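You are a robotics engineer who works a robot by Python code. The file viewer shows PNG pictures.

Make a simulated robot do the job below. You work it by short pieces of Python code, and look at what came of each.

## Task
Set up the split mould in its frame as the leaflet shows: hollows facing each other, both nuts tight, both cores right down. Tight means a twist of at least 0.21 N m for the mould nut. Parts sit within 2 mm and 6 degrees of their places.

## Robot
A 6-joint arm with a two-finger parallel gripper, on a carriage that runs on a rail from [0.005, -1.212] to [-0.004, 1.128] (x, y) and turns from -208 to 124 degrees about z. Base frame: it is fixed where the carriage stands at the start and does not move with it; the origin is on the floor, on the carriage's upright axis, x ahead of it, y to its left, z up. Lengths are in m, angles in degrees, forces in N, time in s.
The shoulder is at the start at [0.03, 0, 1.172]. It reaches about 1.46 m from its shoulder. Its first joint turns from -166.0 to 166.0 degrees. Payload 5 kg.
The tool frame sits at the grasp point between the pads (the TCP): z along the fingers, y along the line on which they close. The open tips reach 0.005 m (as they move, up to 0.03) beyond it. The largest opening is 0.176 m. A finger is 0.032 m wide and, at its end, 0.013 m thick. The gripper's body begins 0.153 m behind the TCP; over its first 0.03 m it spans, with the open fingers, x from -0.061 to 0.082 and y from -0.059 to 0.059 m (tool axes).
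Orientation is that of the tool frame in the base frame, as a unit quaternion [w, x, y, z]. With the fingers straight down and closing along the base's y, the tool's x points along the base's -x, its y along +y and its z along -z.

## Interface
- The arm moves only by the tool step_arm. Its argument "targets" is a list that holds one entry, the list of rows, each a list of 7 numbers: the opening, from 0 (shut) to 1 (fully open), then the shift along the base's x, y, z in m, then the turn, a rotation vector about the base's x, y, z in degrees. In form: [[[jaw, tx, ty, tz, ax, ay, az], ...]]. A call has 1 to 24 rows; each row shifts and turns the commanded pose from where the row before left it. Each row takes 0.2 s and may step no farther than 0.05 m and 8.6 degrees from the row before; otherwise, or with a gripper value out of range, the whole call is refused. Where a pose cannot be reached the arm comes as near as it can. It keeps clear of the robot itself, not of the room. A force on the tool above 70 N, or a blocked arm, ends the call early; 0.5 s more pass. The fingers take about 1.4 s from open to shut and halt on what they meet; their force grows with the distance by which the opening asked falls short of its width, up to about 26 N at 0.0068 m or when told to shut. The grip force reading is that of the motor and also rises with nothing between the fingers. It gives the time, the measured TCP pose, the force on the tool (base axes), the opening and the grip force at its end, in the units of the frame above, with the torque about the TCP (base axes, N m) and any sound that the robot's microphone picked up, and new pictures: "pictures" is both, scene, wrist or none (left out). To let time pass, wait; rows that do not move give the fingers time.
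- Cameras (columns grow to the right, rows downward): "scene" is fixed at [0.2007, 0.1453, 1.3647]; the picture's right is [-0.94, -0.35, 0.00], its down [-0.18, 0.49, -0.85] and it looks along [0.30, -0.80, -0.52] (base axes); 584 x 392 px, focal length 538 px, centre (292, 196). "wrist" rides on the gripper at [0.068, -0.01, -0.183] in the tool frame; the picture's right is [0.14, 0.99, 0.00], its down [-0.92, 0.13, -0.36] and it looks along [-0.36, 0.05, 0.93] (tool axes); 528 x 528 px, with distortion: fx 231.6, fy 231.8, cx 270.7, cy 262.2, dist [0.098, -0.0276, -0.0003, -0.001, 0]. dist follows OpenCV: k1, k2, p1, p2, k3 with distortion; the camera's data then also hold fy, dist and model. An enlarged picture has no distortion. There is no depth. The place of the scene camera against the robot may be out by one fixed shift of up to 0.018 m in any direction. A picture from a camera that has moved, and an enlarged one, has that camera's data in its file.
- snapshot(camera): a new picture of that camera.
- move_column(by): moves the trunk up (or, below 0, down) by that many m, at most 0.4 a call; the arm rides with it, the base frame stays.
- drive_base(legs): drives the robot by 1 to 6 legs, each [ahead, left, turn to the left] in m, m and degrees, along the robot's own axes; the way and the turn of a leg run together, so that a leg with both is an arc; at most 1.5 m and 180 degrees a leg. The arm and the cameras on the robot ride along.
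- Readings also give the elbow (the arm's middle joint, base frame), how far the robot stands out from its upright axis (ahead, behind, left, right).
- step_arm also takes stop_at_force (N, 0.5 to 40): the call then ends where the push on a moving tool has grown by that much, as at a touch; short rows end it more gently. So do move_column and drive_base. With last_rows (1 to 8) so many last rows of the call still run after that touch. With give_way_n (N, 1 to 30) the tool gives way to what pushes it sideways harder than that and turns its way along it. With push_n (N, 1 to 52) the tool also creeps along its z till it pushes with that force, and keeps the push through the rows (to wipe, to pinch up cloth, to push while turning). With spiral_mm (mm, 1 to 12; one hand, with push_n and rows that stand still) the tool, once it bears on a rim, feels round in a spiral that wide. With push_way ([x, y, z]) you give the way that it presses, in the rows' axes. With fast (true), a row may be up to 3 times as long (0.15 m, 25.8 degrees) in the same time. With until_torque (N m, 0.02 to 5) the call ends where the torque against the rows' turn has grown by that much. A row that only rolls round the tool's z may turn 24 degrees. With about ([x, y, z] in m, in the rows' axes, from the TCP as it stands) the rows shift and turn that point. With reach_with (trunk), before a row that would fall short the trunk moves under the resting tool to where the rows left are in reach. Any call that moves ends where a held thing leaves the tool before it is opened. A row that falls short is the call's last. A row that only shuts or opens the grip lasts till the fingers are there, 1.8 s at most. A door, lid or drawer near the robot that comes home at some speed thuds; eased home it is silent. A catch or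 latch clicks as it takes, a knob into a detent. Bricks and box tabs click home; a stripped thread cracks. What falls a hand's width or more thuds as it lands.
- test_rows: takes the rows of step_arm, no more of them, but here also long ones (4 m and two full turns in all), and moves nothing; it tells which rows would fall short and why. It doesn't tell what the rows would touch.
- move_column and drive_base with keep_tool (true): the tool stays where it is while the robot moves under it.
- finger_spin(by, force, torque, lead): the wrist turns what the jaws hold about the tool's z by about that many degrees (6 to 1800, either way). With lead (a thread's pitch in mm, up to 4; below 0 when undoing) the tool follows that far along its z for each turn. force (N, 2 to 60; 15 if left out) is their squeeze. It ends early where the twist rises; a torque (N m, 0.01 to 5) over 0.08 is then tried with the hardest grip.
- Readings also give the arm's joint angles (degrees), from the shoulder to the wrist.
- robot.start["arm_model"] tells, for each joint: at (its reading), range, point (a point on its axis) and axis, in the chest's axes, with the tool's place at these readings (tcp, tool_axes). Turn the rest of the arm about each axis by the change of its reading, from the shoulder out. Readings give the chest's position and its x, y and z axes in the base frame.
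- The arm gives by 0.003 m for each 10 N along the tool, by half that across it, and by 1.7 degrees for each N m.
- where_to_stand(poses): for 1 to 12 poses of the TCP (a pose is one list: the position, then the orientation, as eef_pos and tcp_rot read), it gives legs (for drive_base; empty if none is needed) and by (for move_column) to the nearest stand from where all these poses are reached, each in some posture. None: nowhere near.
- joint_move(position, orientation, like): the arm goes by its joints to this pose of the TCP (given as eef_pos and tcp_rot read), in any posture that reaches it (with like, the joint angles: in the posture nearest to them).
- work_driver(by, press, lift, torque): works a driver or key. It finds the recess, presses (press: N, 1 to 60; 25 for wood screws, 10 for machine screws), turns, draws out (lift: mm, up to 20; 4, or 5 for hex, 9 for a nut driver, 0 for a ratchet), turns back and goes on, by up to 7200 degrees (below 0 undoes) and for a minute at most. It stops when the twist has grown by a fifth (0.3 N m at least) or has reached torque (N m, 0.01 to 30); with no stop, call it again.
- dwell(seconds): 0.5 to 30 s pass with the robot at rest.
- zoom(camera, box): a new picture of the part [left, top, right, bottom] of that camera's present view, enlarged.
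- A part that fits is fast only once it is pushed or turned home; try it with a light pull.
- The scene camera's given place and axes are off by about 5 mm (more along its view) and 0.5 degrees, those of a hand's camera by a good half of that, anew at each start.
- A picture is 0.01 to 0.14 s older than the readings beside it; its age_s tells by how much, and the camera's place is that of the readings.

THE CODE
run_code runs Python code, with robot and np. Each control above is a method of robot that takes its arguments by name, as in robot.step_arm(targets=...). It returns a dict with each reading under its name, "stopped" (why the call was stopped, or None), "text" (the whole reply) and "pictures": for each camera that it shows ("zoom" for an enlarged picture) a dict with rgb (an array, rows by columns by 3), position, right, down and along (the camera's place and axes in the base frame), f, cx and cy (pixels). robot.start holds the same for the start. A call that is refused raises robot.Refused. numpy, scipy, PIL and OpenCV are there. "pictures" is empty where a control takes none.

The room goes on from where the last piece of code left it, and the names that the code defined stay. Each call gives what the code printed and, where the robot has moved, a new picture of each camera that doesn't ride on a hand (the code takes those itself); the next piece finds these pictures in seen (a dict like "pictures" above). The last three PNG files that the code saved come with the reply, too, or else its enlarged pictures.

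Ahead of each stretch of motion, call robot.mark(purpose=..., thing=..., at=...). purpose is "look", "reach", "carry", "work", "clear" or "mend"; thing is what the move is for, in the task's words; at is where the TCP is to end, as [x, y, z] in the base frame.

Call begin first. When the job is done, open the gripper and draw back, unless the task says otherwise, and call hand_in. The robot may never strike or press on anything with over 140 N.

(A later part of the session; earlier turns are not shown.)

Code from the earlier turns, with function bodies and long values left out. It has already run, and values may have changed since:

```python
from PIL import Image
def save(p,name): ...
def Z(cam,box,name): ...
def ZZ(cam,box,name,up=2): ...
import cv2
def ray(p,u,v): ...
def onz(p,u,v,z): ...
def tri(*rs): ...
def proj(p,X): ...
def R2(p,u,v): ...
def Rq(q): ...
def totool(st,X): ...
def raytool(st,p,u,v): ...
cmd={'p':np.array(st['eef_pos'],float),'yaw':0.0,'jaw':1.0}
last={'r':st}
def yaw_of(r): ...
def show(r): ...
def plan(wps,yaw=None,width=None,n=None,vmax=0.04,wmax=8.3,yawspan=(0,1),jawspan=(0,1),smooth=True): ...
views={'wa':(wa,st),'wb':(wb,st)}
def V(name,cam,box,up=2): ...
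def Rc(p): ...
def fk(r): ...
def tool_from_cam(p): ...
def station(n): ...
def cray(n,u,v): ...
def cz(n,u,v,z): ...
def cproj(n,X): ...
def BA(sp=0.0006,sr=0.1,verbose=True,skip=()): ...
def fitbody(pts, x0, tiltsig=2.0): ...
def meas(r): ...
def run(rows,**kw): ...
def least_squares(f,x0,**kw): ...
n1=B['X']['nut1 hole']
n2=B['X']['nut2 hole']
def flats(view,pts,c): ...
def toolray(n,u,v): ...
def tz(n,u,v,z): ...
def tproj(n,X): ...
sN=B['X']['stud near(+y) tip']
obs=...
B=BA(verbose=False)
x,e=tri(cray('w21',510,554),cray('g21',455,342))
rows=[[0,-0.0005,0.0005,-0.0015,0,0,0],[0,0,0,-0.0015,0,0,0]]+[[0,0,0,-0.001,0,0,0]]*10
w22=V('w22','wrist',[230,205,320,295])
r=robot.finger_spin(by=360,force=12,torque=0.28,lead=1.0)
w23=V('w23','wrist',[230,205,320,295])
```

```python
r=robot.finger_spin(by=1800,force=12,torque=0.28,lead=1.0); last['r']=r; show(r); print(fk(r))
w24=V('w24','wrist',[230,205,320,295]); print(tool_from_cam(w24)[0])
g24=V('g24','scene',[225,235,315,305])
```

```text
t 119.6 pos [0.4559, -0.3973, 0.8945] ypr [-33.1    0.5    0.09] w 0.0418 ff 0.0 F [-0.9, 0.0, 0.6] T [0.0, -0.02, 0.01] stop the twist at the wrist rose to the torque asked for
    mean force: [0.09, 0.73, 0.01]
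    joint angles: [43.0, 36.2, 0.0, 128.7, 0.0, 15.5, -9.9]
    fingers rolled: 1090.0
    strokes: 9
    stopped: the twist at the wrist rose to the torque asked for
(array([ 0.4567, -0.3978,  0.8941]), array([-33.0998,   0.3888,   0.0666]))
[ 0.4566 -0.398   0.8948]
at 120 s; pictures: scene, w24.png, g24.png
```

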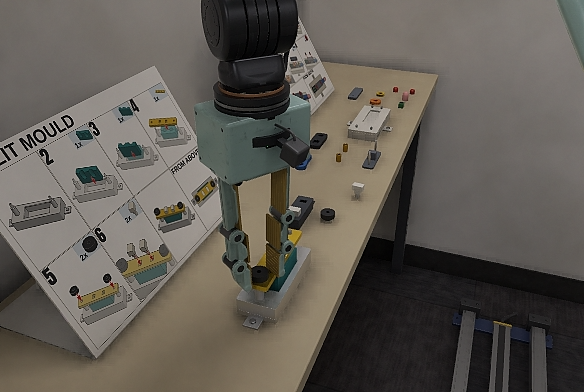

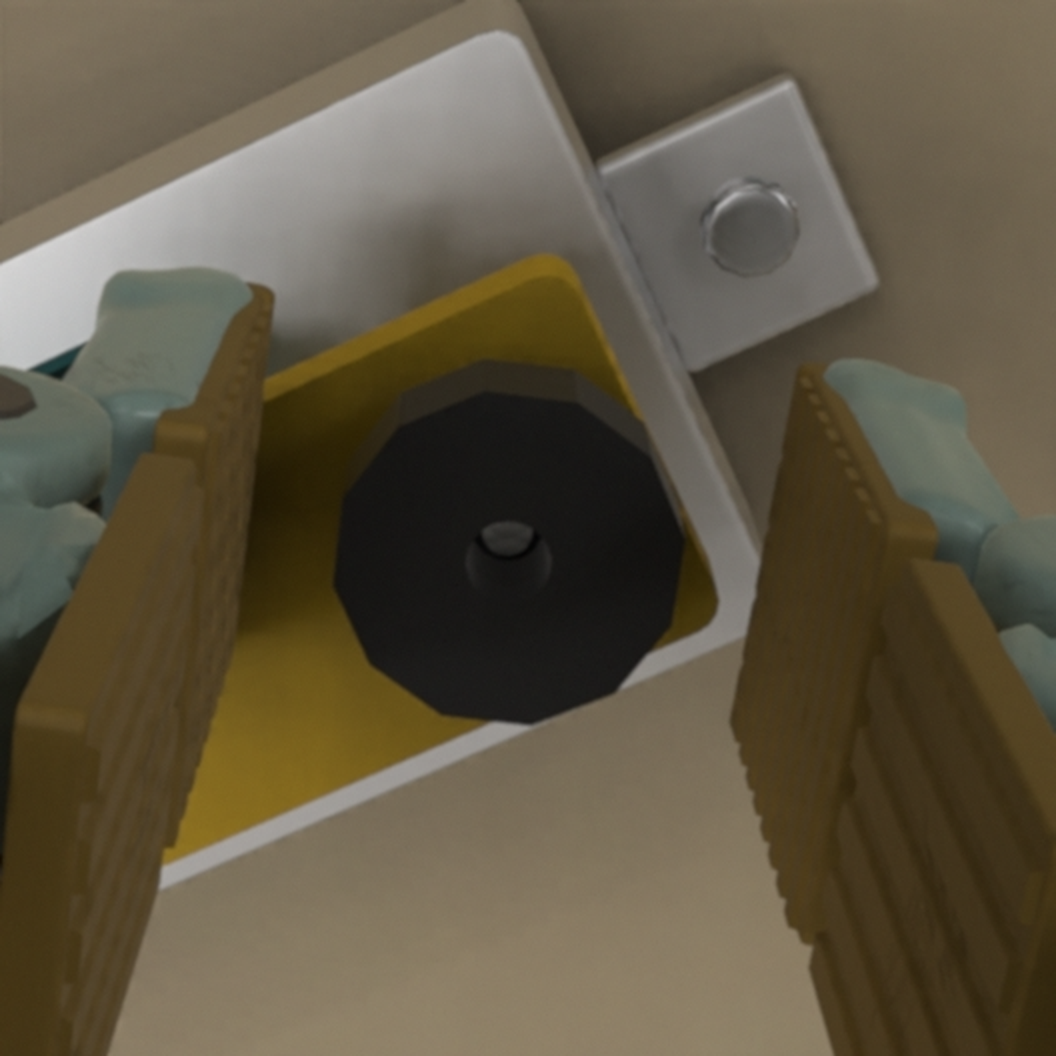

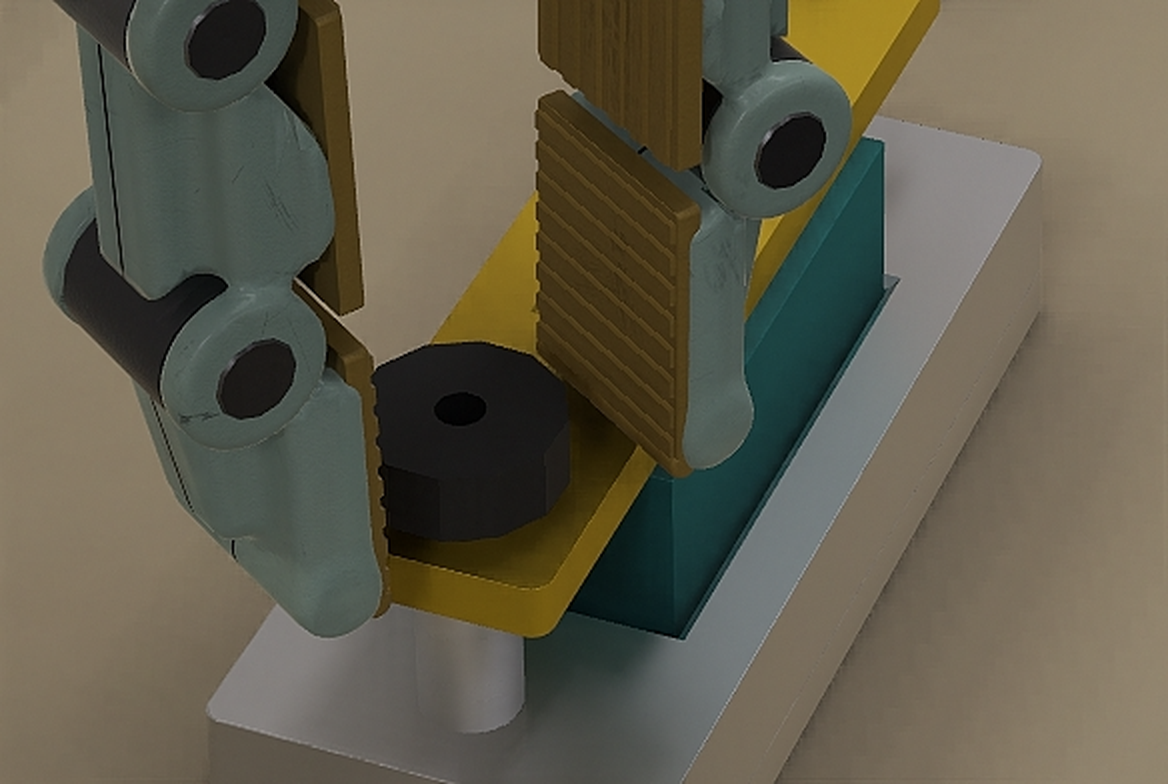

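```python
def zon(n,u,v,xy):
    o,d=cray(n,u,v); t=(np.array(xy[:2])-o[:2])@d[:2]/(d[:2]@d[:2]); return o+d*t
for n_,u,v in (('g21',455,342),('g22',460,384),('g23',460,390),('g24',460,409)): print(n_,zon(n_,u,v,[0.4567,-0.3985]))
print('bar top at stud',zon('g18',445,563,[0.4567,-0.3985]),'stud tip',zon('g18',445,530,[0.4567,-0.3985]))
print('nut on table',zon('g18',1056,189,n1))
g24b=V('g24b','scene',[300,190,360,235],up=2)
def overlay(n,segs,name,col=(255,0,0)):
    im=cv2.resize(np.asarray(views[n][0]['rgb']).astype(np.uint8),None,fx=2,fy=2,interpolation=cv2.INTER_CUBIC)
    im=(255*(im/255.)**0.6).astype(np.uint8)
    for s in segs:
        for q in cproj(n,s): cv2.circle(im,(int(q[0]*16),int(q[1]*16)),16,col,-1,cv2.LINE_AA,4)
    Image.fromarray(im).save(name)
def circ(c,rad,n=36,a0=0): 
    a=np.radians(a0)+np.arange(n)*2*np.pi/n; return np.array(c)+np.c_[rad*np.cos(a),rad*np.sin(a),0*a]
n2=B['X']['nut2 hole']; print(n2)
overlay('g24b',[circ(n2,.014,12,11.3),circ(n2-[0,0,.011],.014,12,11.3),circ(n2-[0,0,.015],.009,24)],'o.png')
```

```text
g21 [ 0.4569 -0.3984  0.8852]
Traceback (most recent call last):
  File "code44", line 4, in <module>
    for n_,u,v in (('g21',455,342),('g22',460,384),('g23',460,390),('g24',460,409)): print(n_,zon(n_,u,v,[0.4567,-0.3985]))
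                                                                                              ~~~^^^^^^^^^^^^^^^^^^^^^^^^^
  File "code44", line 3, in zon
    o,d=cray(n,u,v); t=(np.array(xy[:2])-o[:2])@d[:2]/(d[:2]@d[:2]); return o+d*t
        ~~~~^^^^^^^
  File "code16", line 8, in cray
    p=views[n][0];o,M=B['C'][n]; d=M@np.array([(u/2-p['cx'])/p['f'],(v/2-p['cy'])/p['f'],1]); return o,d/np.linalg.norm(d)
                      ~~~~~~^^^
KeyError: 'g22'
at 120 s; pictures: none, as the robot has not moved
```

```python
def camof(n): return B['C'][n if views[n][0]['cam']=='wrist' else 's1']
def cray(n,u,v):
    p=views[n][0];o,M=camof(n); d=M@np.array([(u/2-p['cx'])/p['f'],(v/2-p['cy'])/p['f'],1]); return o,d/np.linalg.norm(d)
def cproj(n,X):
    p=views[n][0];o,M=camof(n); c=(np.atleast_2d(X)-o)@M; return 2*np.stack([p['cx']+p['f']*c[:,0]/c[:,2],p['cy']+p['f']*c[:,1]/c[:,2]],1)
for n_,u,v in (('g21',455,342),('g22',460,384),('g23',460,390),('g24',460,409)): print(n_,zon(n_,u,v,[0.4567,-0.3985]))
print('bar top at stud',zon('g18',445,563,[0.4567,-0.3985]),'stud tip',zon('g18',445,530,[0.4567,-0.3985]))
print('nut on table',zon('g18',1056,189,n1))
g24b=V('g24b','scene',[300,190,360,235],up=2)
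def overlay(n,segs,name,col=(255,0,0)):
    im=cv2.resize(np.asarray(views[n][0]['rgb']).astype(np.uint8),None,fx=2,fy=2,interpolation=cv2.INTER_CUBIC)
    im=(255*(im/255.)**0.6).astype(np.uint8)
    for s in segs:
        for q in cproj(n,s): cv2.circle(im,(int(q[0]*16),int(q[1]*16)),24,col,-1,cv2.LINE_AA,4)
    Image.fromarray(im).save(name)
def circ(c,rad,n=36,a0=0): 
    a=np.radians(a0)+np.arange(n)*2*np.pi/n; return np.array(c)+np.c_[rad*np.cos(a),rad*np.sin(a),0*a]
n2=B['X']['nut2 hole']; print(n2)
overlay('g24b',[circ(n2,.014,12,11.3),circ(n2-[0,0,.011],.014,12,11.3),circ(n2-[0,0,.015],.009,24)],'o.png')
```

```text
g21 [ 0.4569 -0.3984  0.8852]
g22 [ 0.4566 -0.3986  0.8785]
g23 [ 0.4566 -0.3986  0.8775]
g24 [ 0.4567 -0.3985  0.8744]
bar top at stud [ 0.4569 -0.3984  0.8596] stud tip [ 0.4567 -0.3985  0.8666]
nut on table [ 0.4129 -0.599   0.8141]
[ 0.4396 -0.6747  0.8144]
at 120 s; pictures: g24b.png, o.png
```

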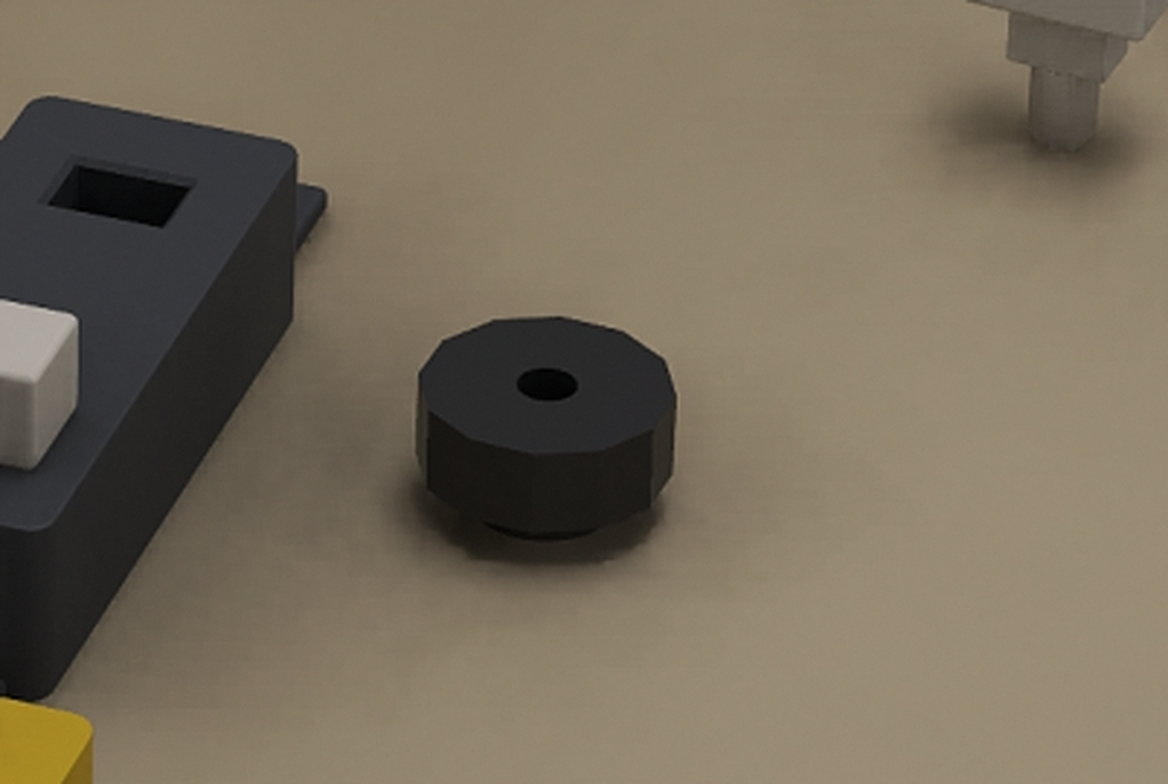

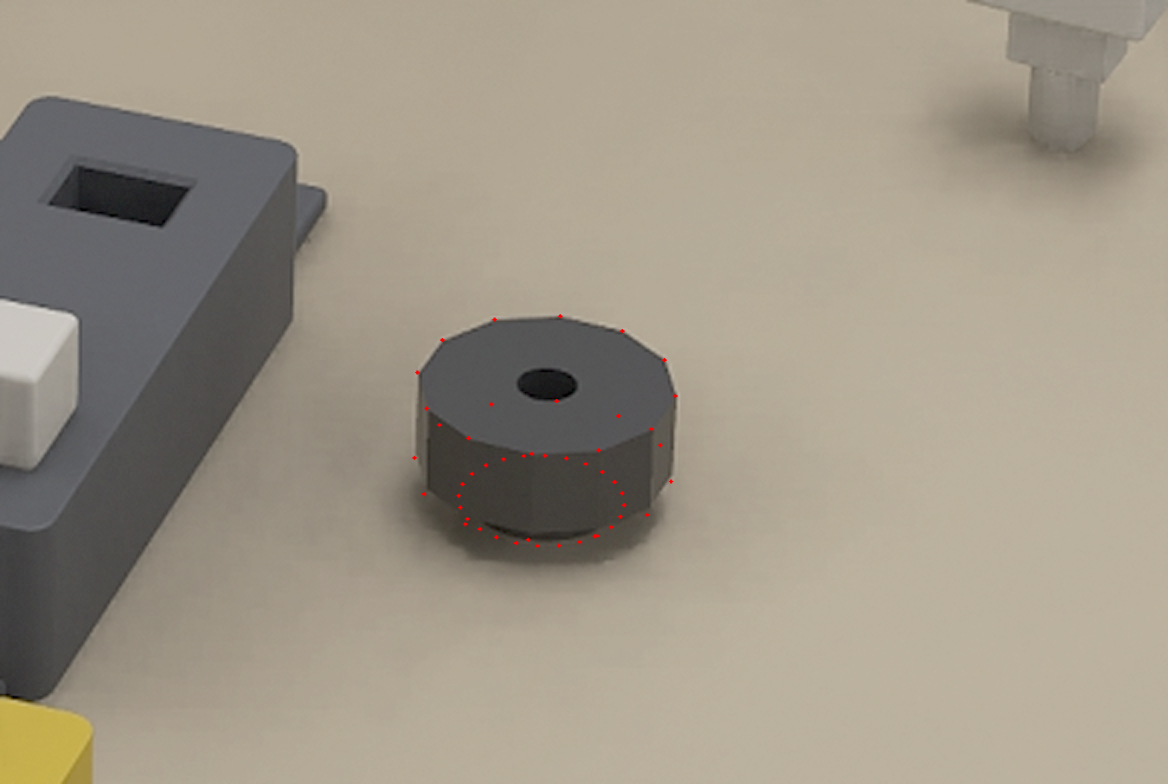

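```python
cmd['p']=np.array([0.457,-0.3978,0.8945]); cmd['yaw']=-33.1; cmd['jaw']=0.0418/0.176
j=cmd['jaw']
robot.mark(purpose='clear',thing='first mould nut',at=[0.457,-0.3978,0.92])
r=run([[j,0,0,0.010,0,0,0],[j,0,0,0.016,0,0,0]])
robot.mark(purpose='reach',thing='second mould nut',at=[n2[0],n2[1],0.8338])
rr=plan([[0.456,-0.42,0.94],[n2[0]+0.0008,n2[1]+0.0002,0.935],[n2[0]+0.0008,n2[1]+0.0002,0.858]],yaw=26.3,width=0.038,vmax=0.042,yawspan=(0,0.85))
pp=cmd['p']+np.cumsum(np.array(rr)[:,1:4],0); print(pp-[0,0,0.03])
r=run(rr)
w25=V('w25','wrist',[230,195,320,285]); print(tool_from_cam(w25)[0])
w25b=V('w25b','wrist',[100,130,400,430])
g25=V('g25','scene',[230,215,320,305])
```

```text
t 120.5 pos [0.457, -0.3981, 0.9196] ypr [-32.99   0.36   0.01] w 0.0418 ff 0.1 F [0.5, 0.7, -0.2] T [0.02, 0.04, 0.03] stop None
    joint angles: [43.0, 33.8, 0.0, 128.4, 0.0, 18.2, -10.0]
    joints allow a turn about the tool's z of: [180.0, -160.0]
    cmd [ 0.457  -0.3978  0.9205] -33.1 fk [ 0.4565 -0.3975  0.9196]
[[ 0.4562 -0.4153  0.9024]
 [ 0.4545 -0.4443  0.9067]
 [ 0.4523 -0.4796  0.9079]
 [ 0.4499 -0.519   0.9079]
 [ 0.4474 -0.5604  0.9072]
 [ 0.4448 -0.6017  0.9041]
 [ 0.4425 -0.6403  0.8968]
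 [ 0.4407 -0.6691  0.8779]
 [ 0.4404 -0.6745  0.8494]
 [ 0.4404 -0.6745  0.828 ]]
t 122.9 pos [0.4393, -0.6751, 0.8576] ypr [26.49  0.56  0.13] w 0.0389 ff 0.1 F [-0.3, 0.9, 0.3] T [-0.06, -0.03, 0.0] stop None
    joint angles: [58.5, 48.0, 0.0, 101.5, -1.0, 30.7, -84.2]
    joints allow a turn about the tool's z of: [250.0, -90.0]
    cmd [ 0.4404 -0.6745  0.858 ] 26.3 fk [ 0.4396 -0.6741  0.8578]
[ 0.4394 -0.6753  0.8578]
at 123 s; pictures: scene, w25.png, w25b.png, g25.png
```

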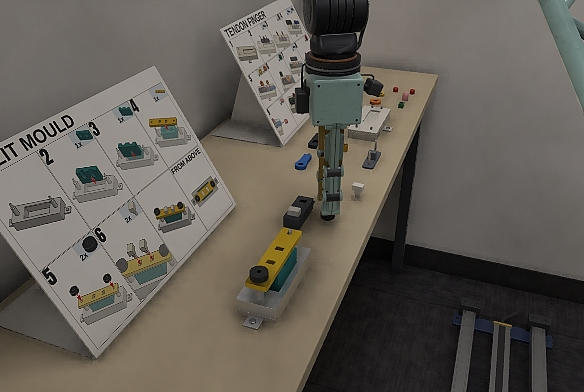

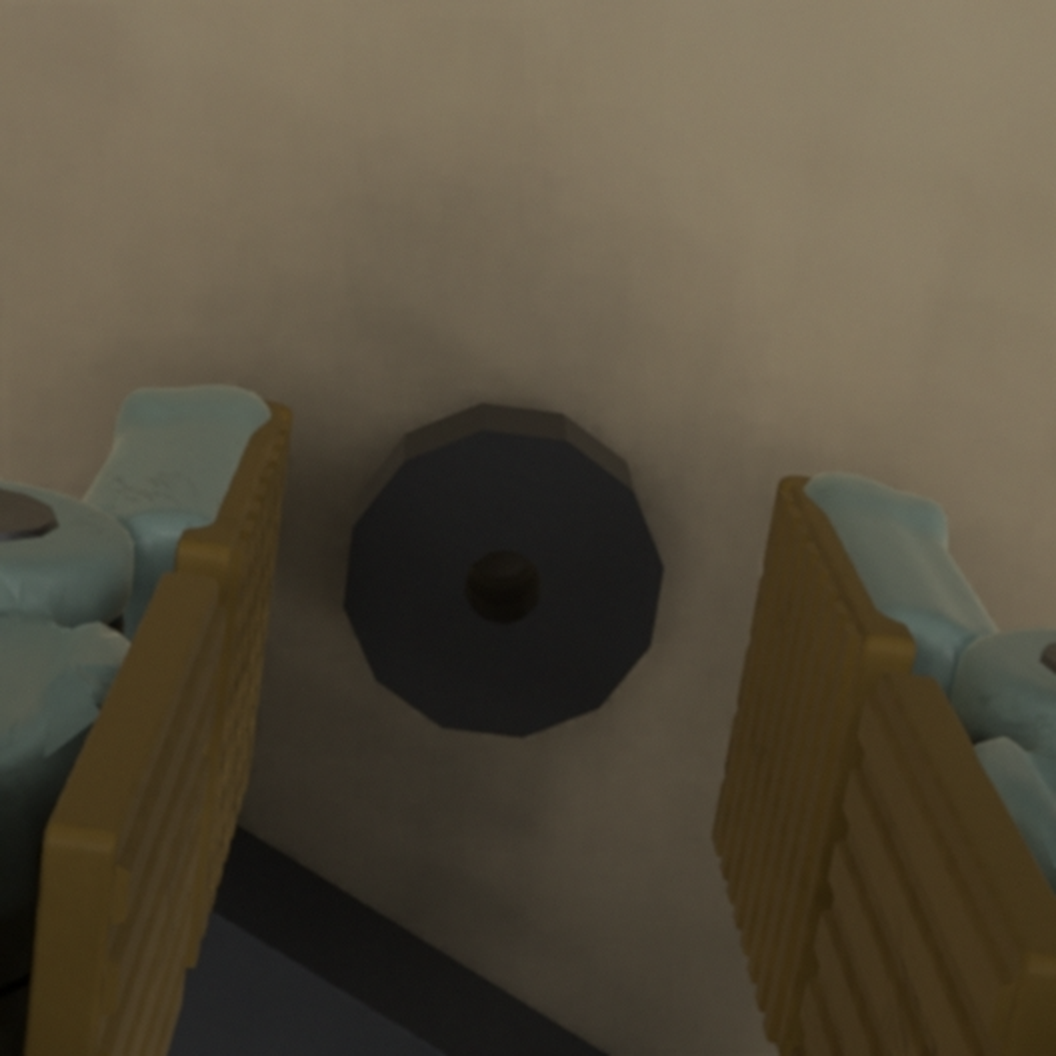

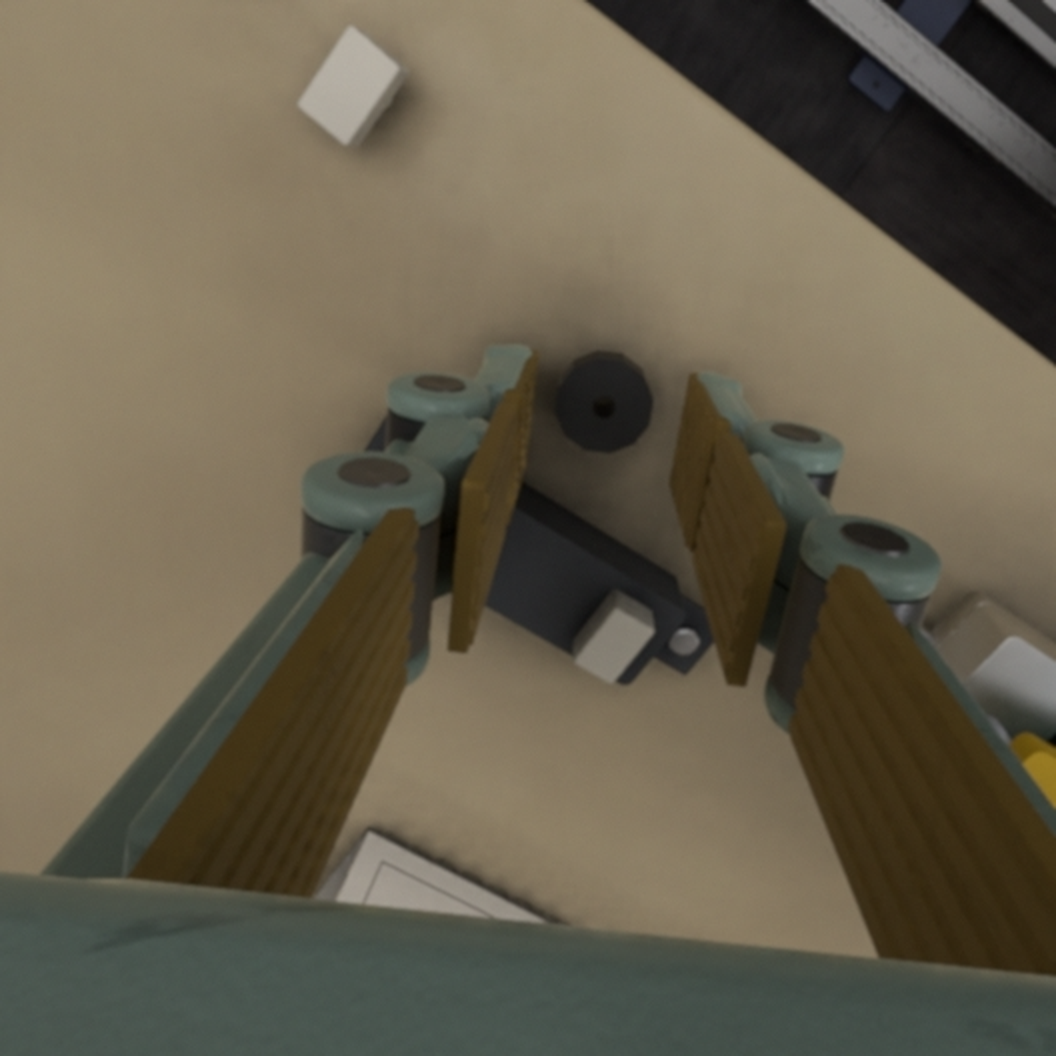

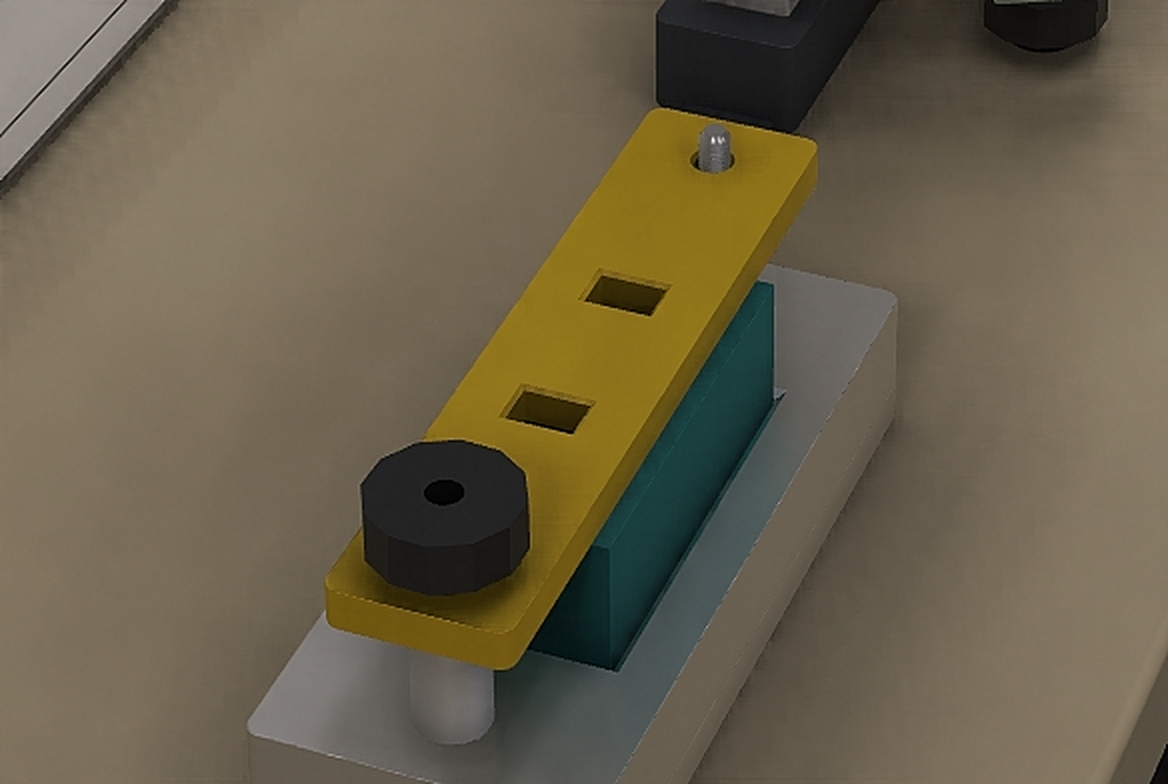

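```python
w25c=V('w25c','wrist',[150,110,240,200])
obs+=[('nut2 hole','w25',503,586),('holder screw','w25b',684,641),('core1 +x+y','w25b',613,684),('core1 +x-y','w25b',574,661),('core2 +x+y','w25b',347,146),('core2 +x-y','w25b',297,104),('core2 -x-y','w25b',351,24),('core2 -x+y','w25b',402,69)]
B=BA(verbose=False); n2=B['X']['nut2 hole']; print(n2)
rows=plan([[n2[0]+0.0009,n2[1]+0.0003,0.8338]],width=0.033,vmax=0.010)
for q in rows: q[5]=-0.35/len(rows)
r=run(rows)
w26=V('w26','wrist',[230,205,320,295]); print(tool_from_cam(w26)[0],tproj('w26',[0,0,0.020]))
```

```text
cost 145.7 rms 0.61 mount [ 0.78 -2.28  0.01] [ 0.1  -0.16 -0.26] scene [-3.14  3.   -5.14] [-0.43 -0.12  0.57]
119.6 [ 0.4564 -0.3977  0.8945] [ 0.  0. -0.] [-0. -0.  0.] w 0.0418 tip 0.029
122.9 [ 0.4393 -0.6747  0.8577] [-0.1   0.12 -0.03] [ 0.01  0.   -0.03] w 0.0389 tip 0.029
  big ('core1 -x+y', 'wb', 639, 657) [-1.3 -2.6]
[ 0.4396 -0.6748  0.8142]
t 123.9 pos [0.4403, -0.6749, 0.8342] ypr [26.6  0.   0. ] w 0.0326 ff 0.1 F [0.7, -0.1, 0.2] T [-0.02, 0.02, -0.02] stop None
    joint angles: [58.7, 49.8, 0.0, 101.5, -0.1, 28.9, -85.1]
    joints allow a turn about the tool's z of: [250.0, -80.0]
    cmd [ 0.4405 -0.6745  0.8338] 26.3 fk [ 0.4396 -0.6744  0.8328]
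[ 0.4408 -0.6771  0.834 ] [[511.1739 552.1332]]
at 124 s; pictures: scene, w25c.png, w26.png
```

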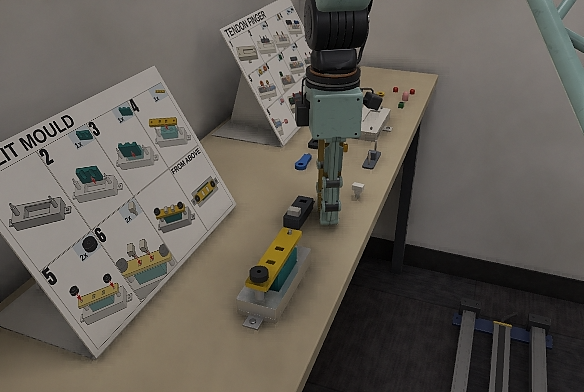

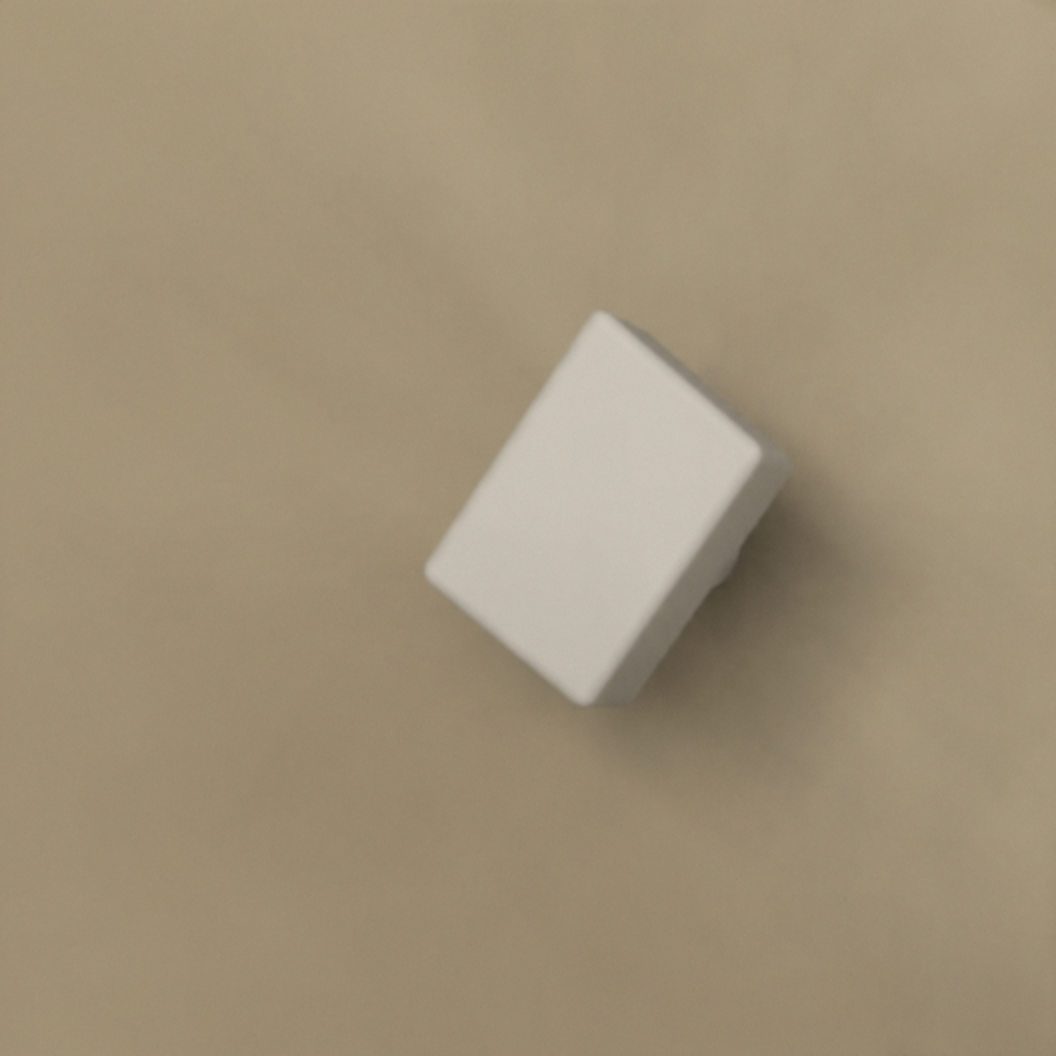

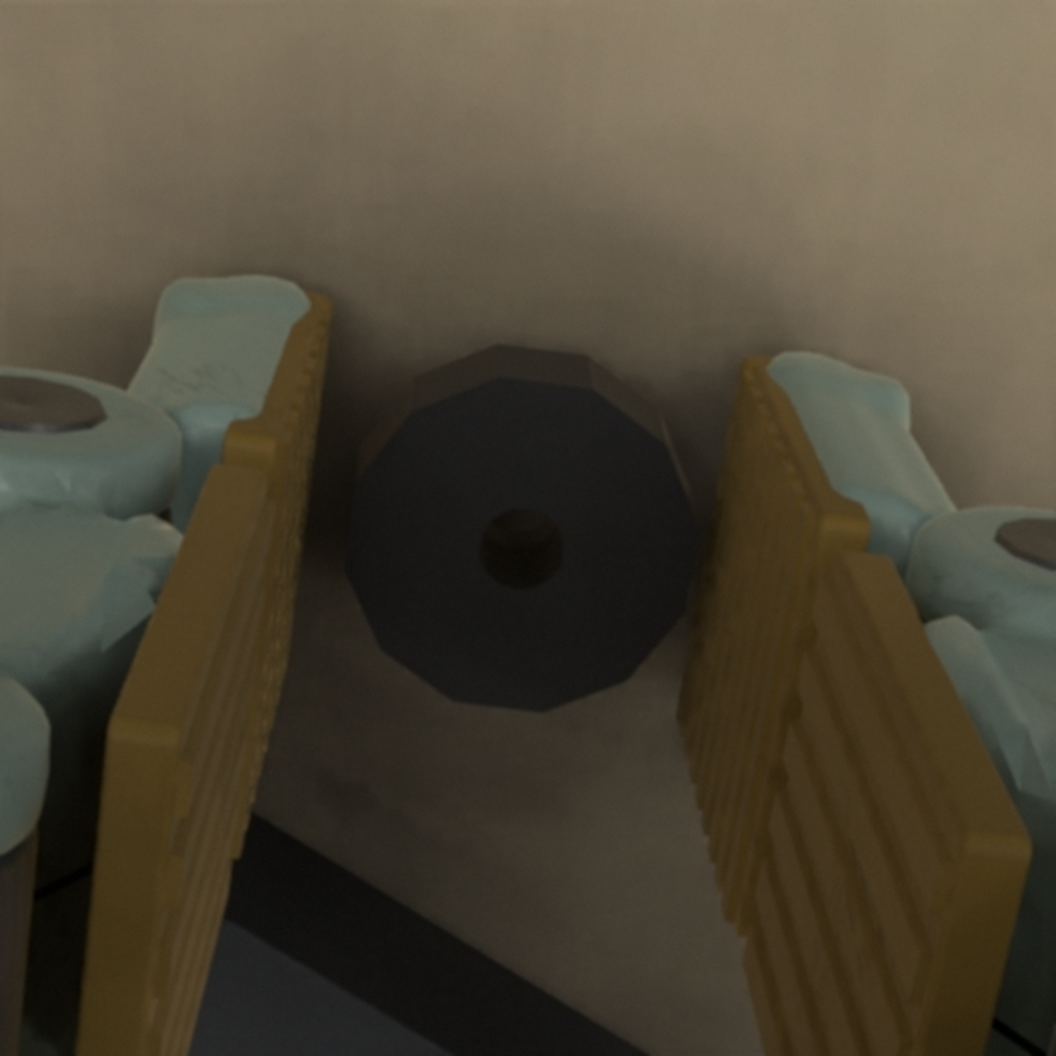

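```python
e=tz('w26',521,548,0.020); print(e)
dlt=Rq(r['tcp_rot']).apply([e[0],e[1]*0.5,0])
r=run([[0.029/0.176,dlt[0],dlt[1],0,0,0,0],[0,0,0,0,0,0,0]])
assert 0.025<r['gripper_width']<0.029
sF=B['X']['stud far tip']
robot.mark(purpose='carry',thing='second mould nut',at=[sF[0],sF[1],0.900])
rows=plan([[0.4405,-0.673,0.935],[sF[0]+0.0005,sF[1]+0.0005,0.945],[sF[0]+0.0005,sF[1]+0.0005,0.9065]],yaw=98,yawspan=(0.08,0.92),vmax=0.035)
pp=cmd['p']+np.cumsum(np.array(rows)[:,1:4],0); print(np.c_[pp-[0,0,0.036],cmd['yaw']+np.cumsum(np.array(rows)[:,6])])
r=run(rows)
w27=V('w27','wrist',[230,205,320,295]); print(tool_from_cam(w27)[0])
w27b=V('w27b','wrist',[170,160,390,380])
g27=V('g27','scene',[245,195,335,265])
```

```text
[0.0004 0.0007 0.02  ]
t 124.6 pos [0.4401, -0.6739, 0.8331] ypr [26.6  0.   0. ] w 0.0275 ff 25.8 F [-1.0, -0.7, 0.0] T [0.03, -0.03, -0.04] stop None
    joint angles: [58.7, 49.7, 0.0, 101.7, -0.1, 28.7, -85.1]
    joints allow a turn about the tool's z of: [250.0, -80.0]
    cmd [ 0.44   -0.6744  0.8338] 26.3 fk [ 0.4393 -0.6738  0.8333]
[[ 0.4401 -0.6742  0.8125 27.2312]
 [ 0.4402 -0.6739  0.8323 34.9909]
 [ 0.4405 -0.6718  0.8561 42.7506]
 [ 0.4417 -0.6617  0.8805 50.5104]
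 [ 0.4444 -0.6385  0.8962 58.2701]
 [ 0.4475 -0.6104  0.9028 66.0299]
 [ 0.4507 -0.5822  0.9048 73.7896]
 [ 0.4537 -0.5555  0.9047 81.5494]
 [ 0.4563 -0.5323  0.9004 89.3091]
 [ 0.4575 -0.5218  0.8852 97.0688]
 [ 0.4575 -0.5218  0.8705 98.    ]]
t 127.3 pos [0.4578, -0.5221, 0.9069] ypr [97.95 -0.1   0.24] w 0.0275 ff 25.4 F [-0.4, -0.2, 1.1] T [0.01, 0.02, -0.03] stop None
    joint angles: [50.6, 38.8, 0.0, 117.1, -0.2, 24.3, -148.4]
    joints allow a turn about the tool's z of: [320.0, -20.0]
    cmd [ 0.4575 -0.5218  0.9065] 98.0 fk [ 0.4572 -0.5209  0.9059]
[ 0.4569 -0.5222  0.9065]
at 127 s; pictures: scene, w27.png, w27b.png, g27.png
```

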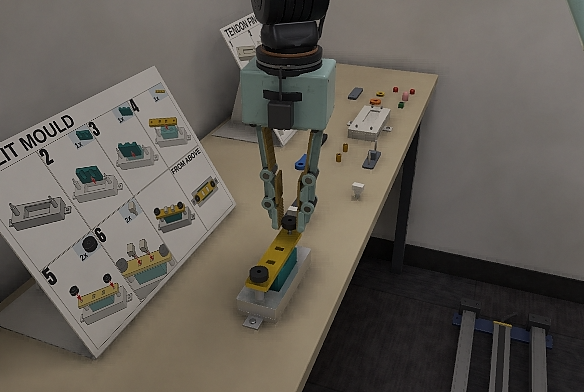

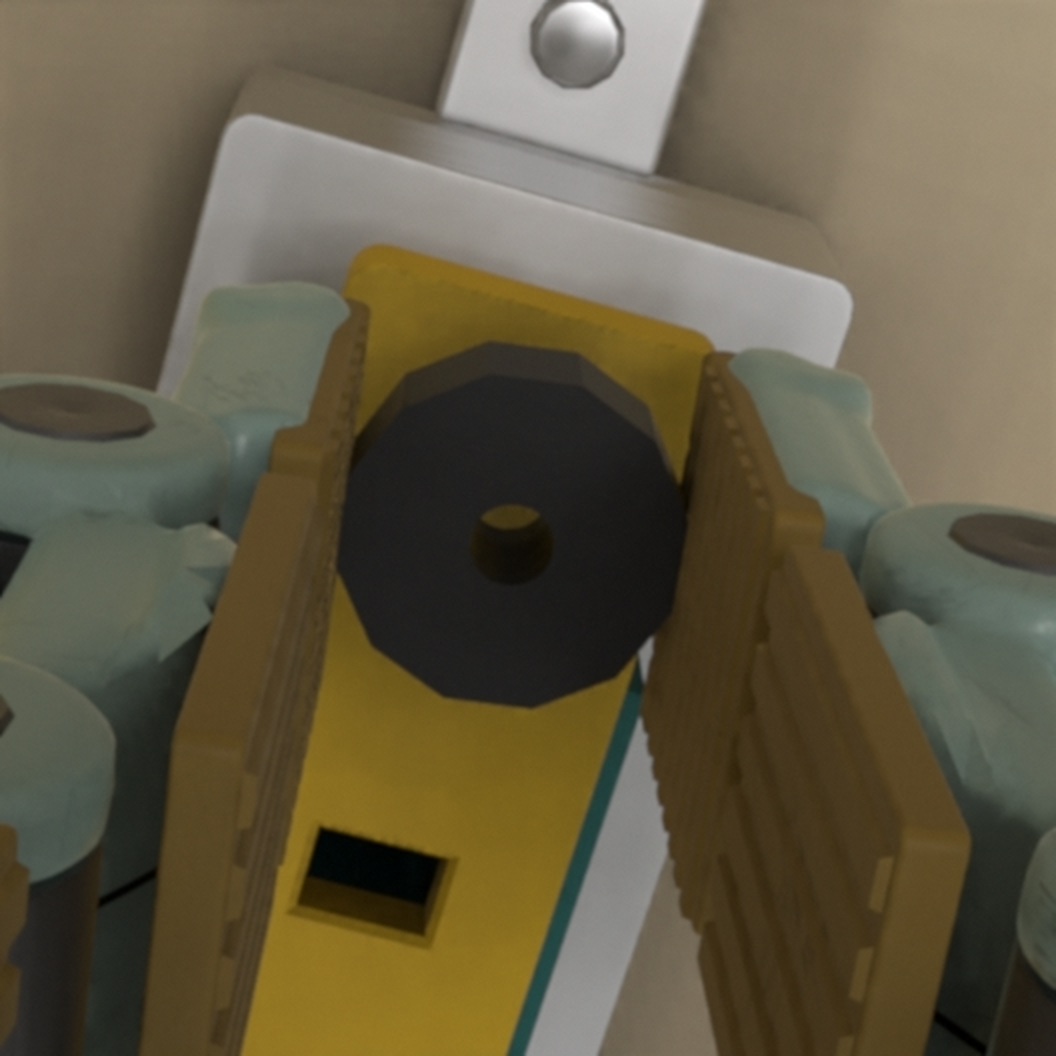

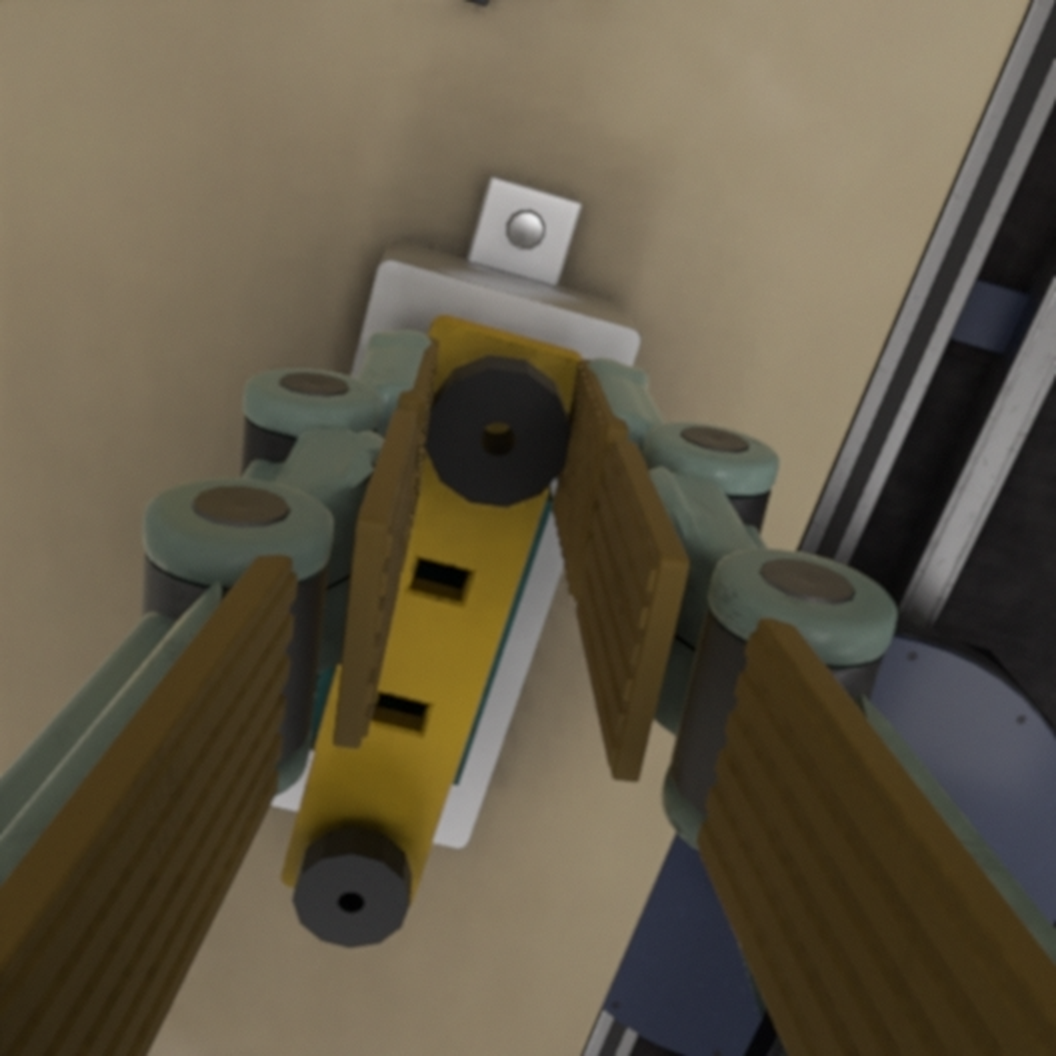

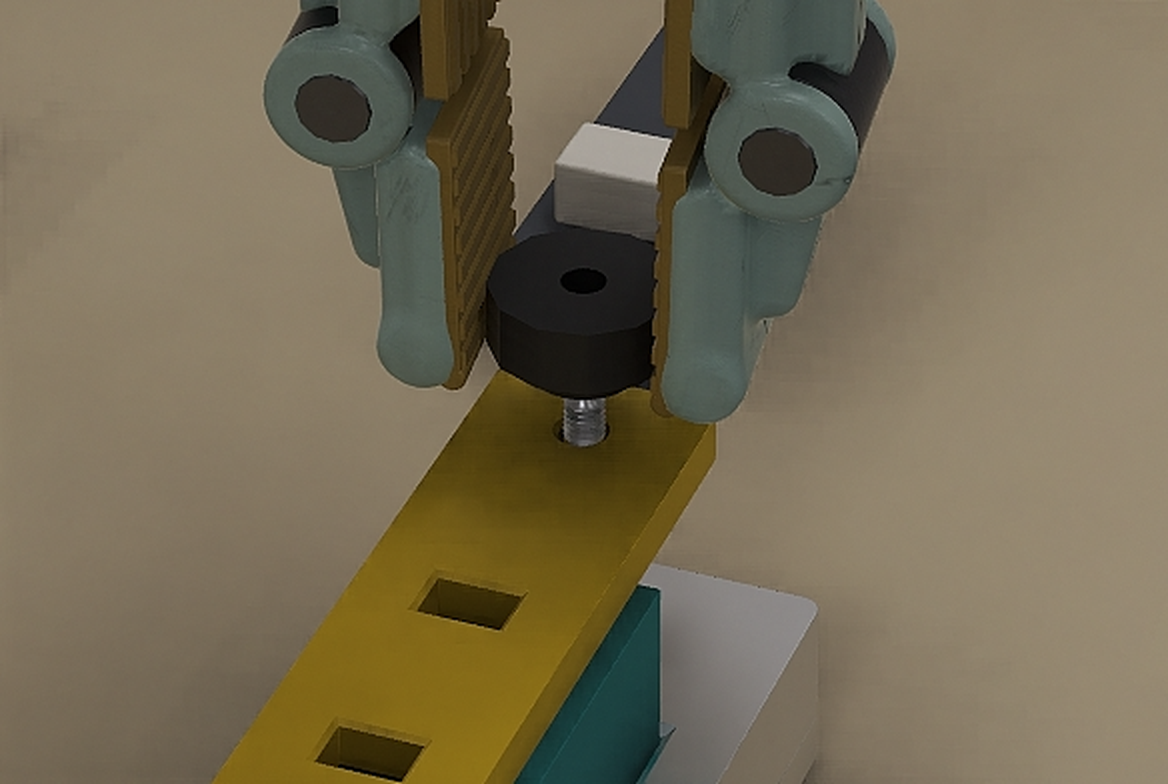

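```python
obs+=[('screw far','w27',577,42),('S a','w27',315,818),('S b','w27',461,853),('S c','w27',432,947),('S d','w27',287,912),('H2 -x+y','w27b',459,786),('nutN top','w27b',351,902),('nutN top','g25',444,492)]
B=BA(verbose=False); sF=B['X']['stud far tip']
x,e=tri(cray('w27',512,544),cray('g27',583,281)); print(x,e,sF,B['X']['post far top'],B['X']['nutN top'],tz('w27',512,544,0.0205))
dl=sF-x; print(dl); assert np.linalg.norm(dl[:2])<0.0015
rows=[[0,dl[0],dl[1],-0.0015,0,0,0],[0,0,0,-0.0015,0,0,0]]+[[0,0,0,-0.001,0,0,0]]*10
r=run(rows,stop_at_force=4)
w28=V('w28','wrist',[230,205,320,295]); print(tool_from_cam(w28)[0])
g28=V('g28','scene',[245,195,335,265])
```

```text
cost 151.4 rms 0.62 mount [ 0.71 -2.29  0.04] [ 0.09 -0.15 -0.26] scene [-2.94  2.88 -4.85] [-0.42 -0.09  0.57]
123.9 [ 0.4402 -0.6755  0.8337] [0. 0. 0.] [-0.  0. -0.] w 0.0326 tip 0.029
127.3 [ 0.4571 -0.5221  0.9061] [-0.18 -0.31 -0.34] [-0.01  0.    0.  ] w 0.0275 tip 0.029
  big ('core1 -x+y', 'wb', 639, 657) [-1.3 -2.6]
[ 0.4572 -0.5225  0.8856] [np.float64(8.633909246471686e-05), np.float64(8.633909246448397e-05)] [ 0.457  -0.5223  0.8665] [ 0.4572 -0.5224  0.8515] [ 0.4566 -0.3983  0.8747] [0.0005 0.     0.0205]
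[-0.0002  0.0002 -0.019 ]
t 129.3 pos [0.4574, -0.5212, 0.8981] ypr [97.87 -0.1   0.24] w 0.0275 ff 25.3 F [1.8, -0.3, 0.3] T [0.02, -0.01, 0.01] stop stopped in row 8: the force on the tool changed by as much as was asked; the commanded pose now lies on the row's line, as far along as the tool got
    joint angles: [50.7, 39.4, 0.0, 117.2, -0.3, 23.5, -148.3]
    joints allow a turn about the tool's z of: [320.0, -20.0]
    stopped in row 8: the force on the tool changed by as much as was asked; the commanded pose now lies on the row's line, as far along as the tool got
    cmd [ 0.4574 -0.5216  0.8983] 98.0 fk [ 0.4566 -0.5223  0.8985]
[ 0.4583 -0.523   0.899 ]
at 129 s; pictures: scene, w28.png, g28.png
```

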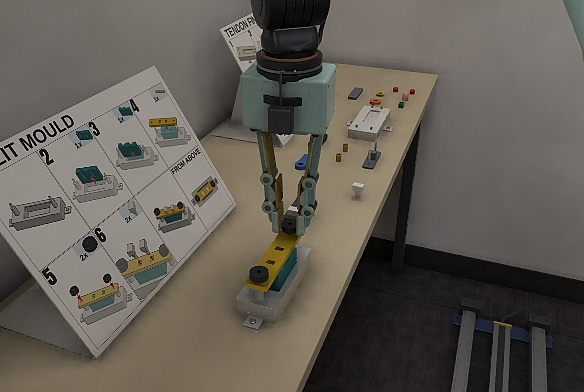

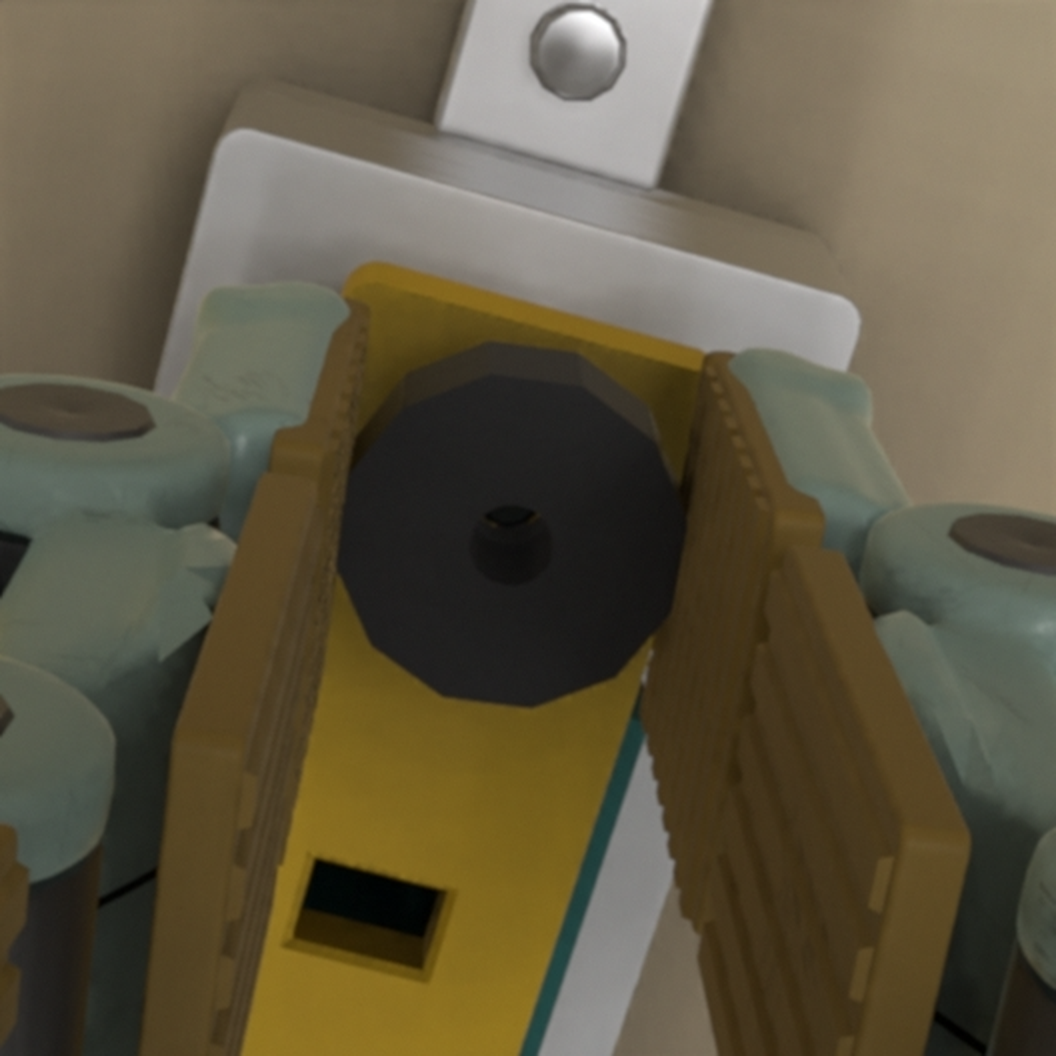

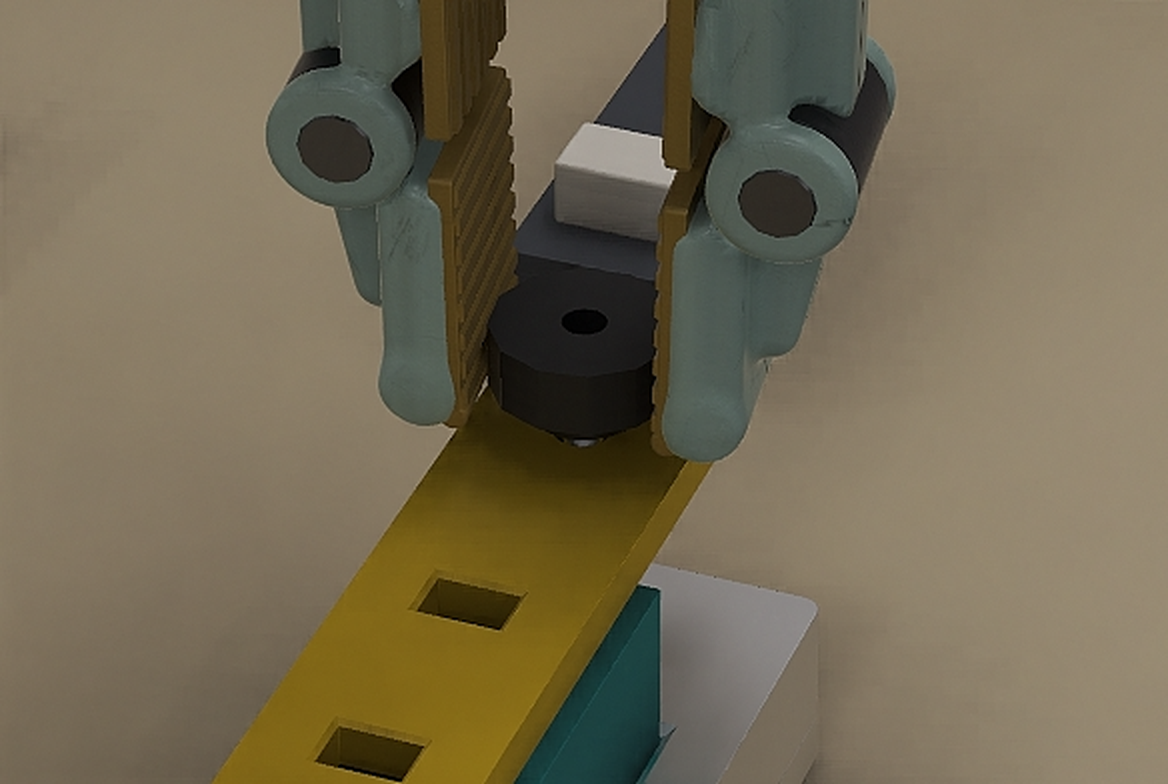

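```python
print(zon('g28',584,322,sF))
robot.mark(purpose='work',thing='second mould nut',at=[sF[0],sF[1],0.894])
r=robot.finger_spin(by=1800,force=12,torque=0.28,lead=1.0); last['r']=r; show(r); print(fk(r))
w29=V('w29','wrist',[230,205,320,295]); print(tool_from_cam(w29)[0])
g29=V('g29','scene',[245,195,335,265])
```

```text
[ 0.4571 -0.5223  0.8787]
t 192.7 pos [0.4563, -0.5212, 0.894] ypr [-42.45  -0.08  -0.21] w 0.0421 ff 0.0 F [0.1, 0.0, -0.7] T [-0.01, -0.01, 0.01] stop the twist at the wrist rose to the torque asked for
    mean force: [-0.29, 0.24, -0.01]
    joint angles: [50.6, 39.7, 0.0, 117.5, -0.5, 22.7, -7.6]
    fingers rolled: 1437.0
    strokes: 10
    stopped: the twist at the wrist rose to the torque asked for
(array([ 0.4568, -0.5213,  0.8938]), array([-42.5388,  -0.0781,  -0.2072]))
[ 0.4569 -0.5218  0.8951]
at 193 s; pictures: scene, w29.png, g29.png
```

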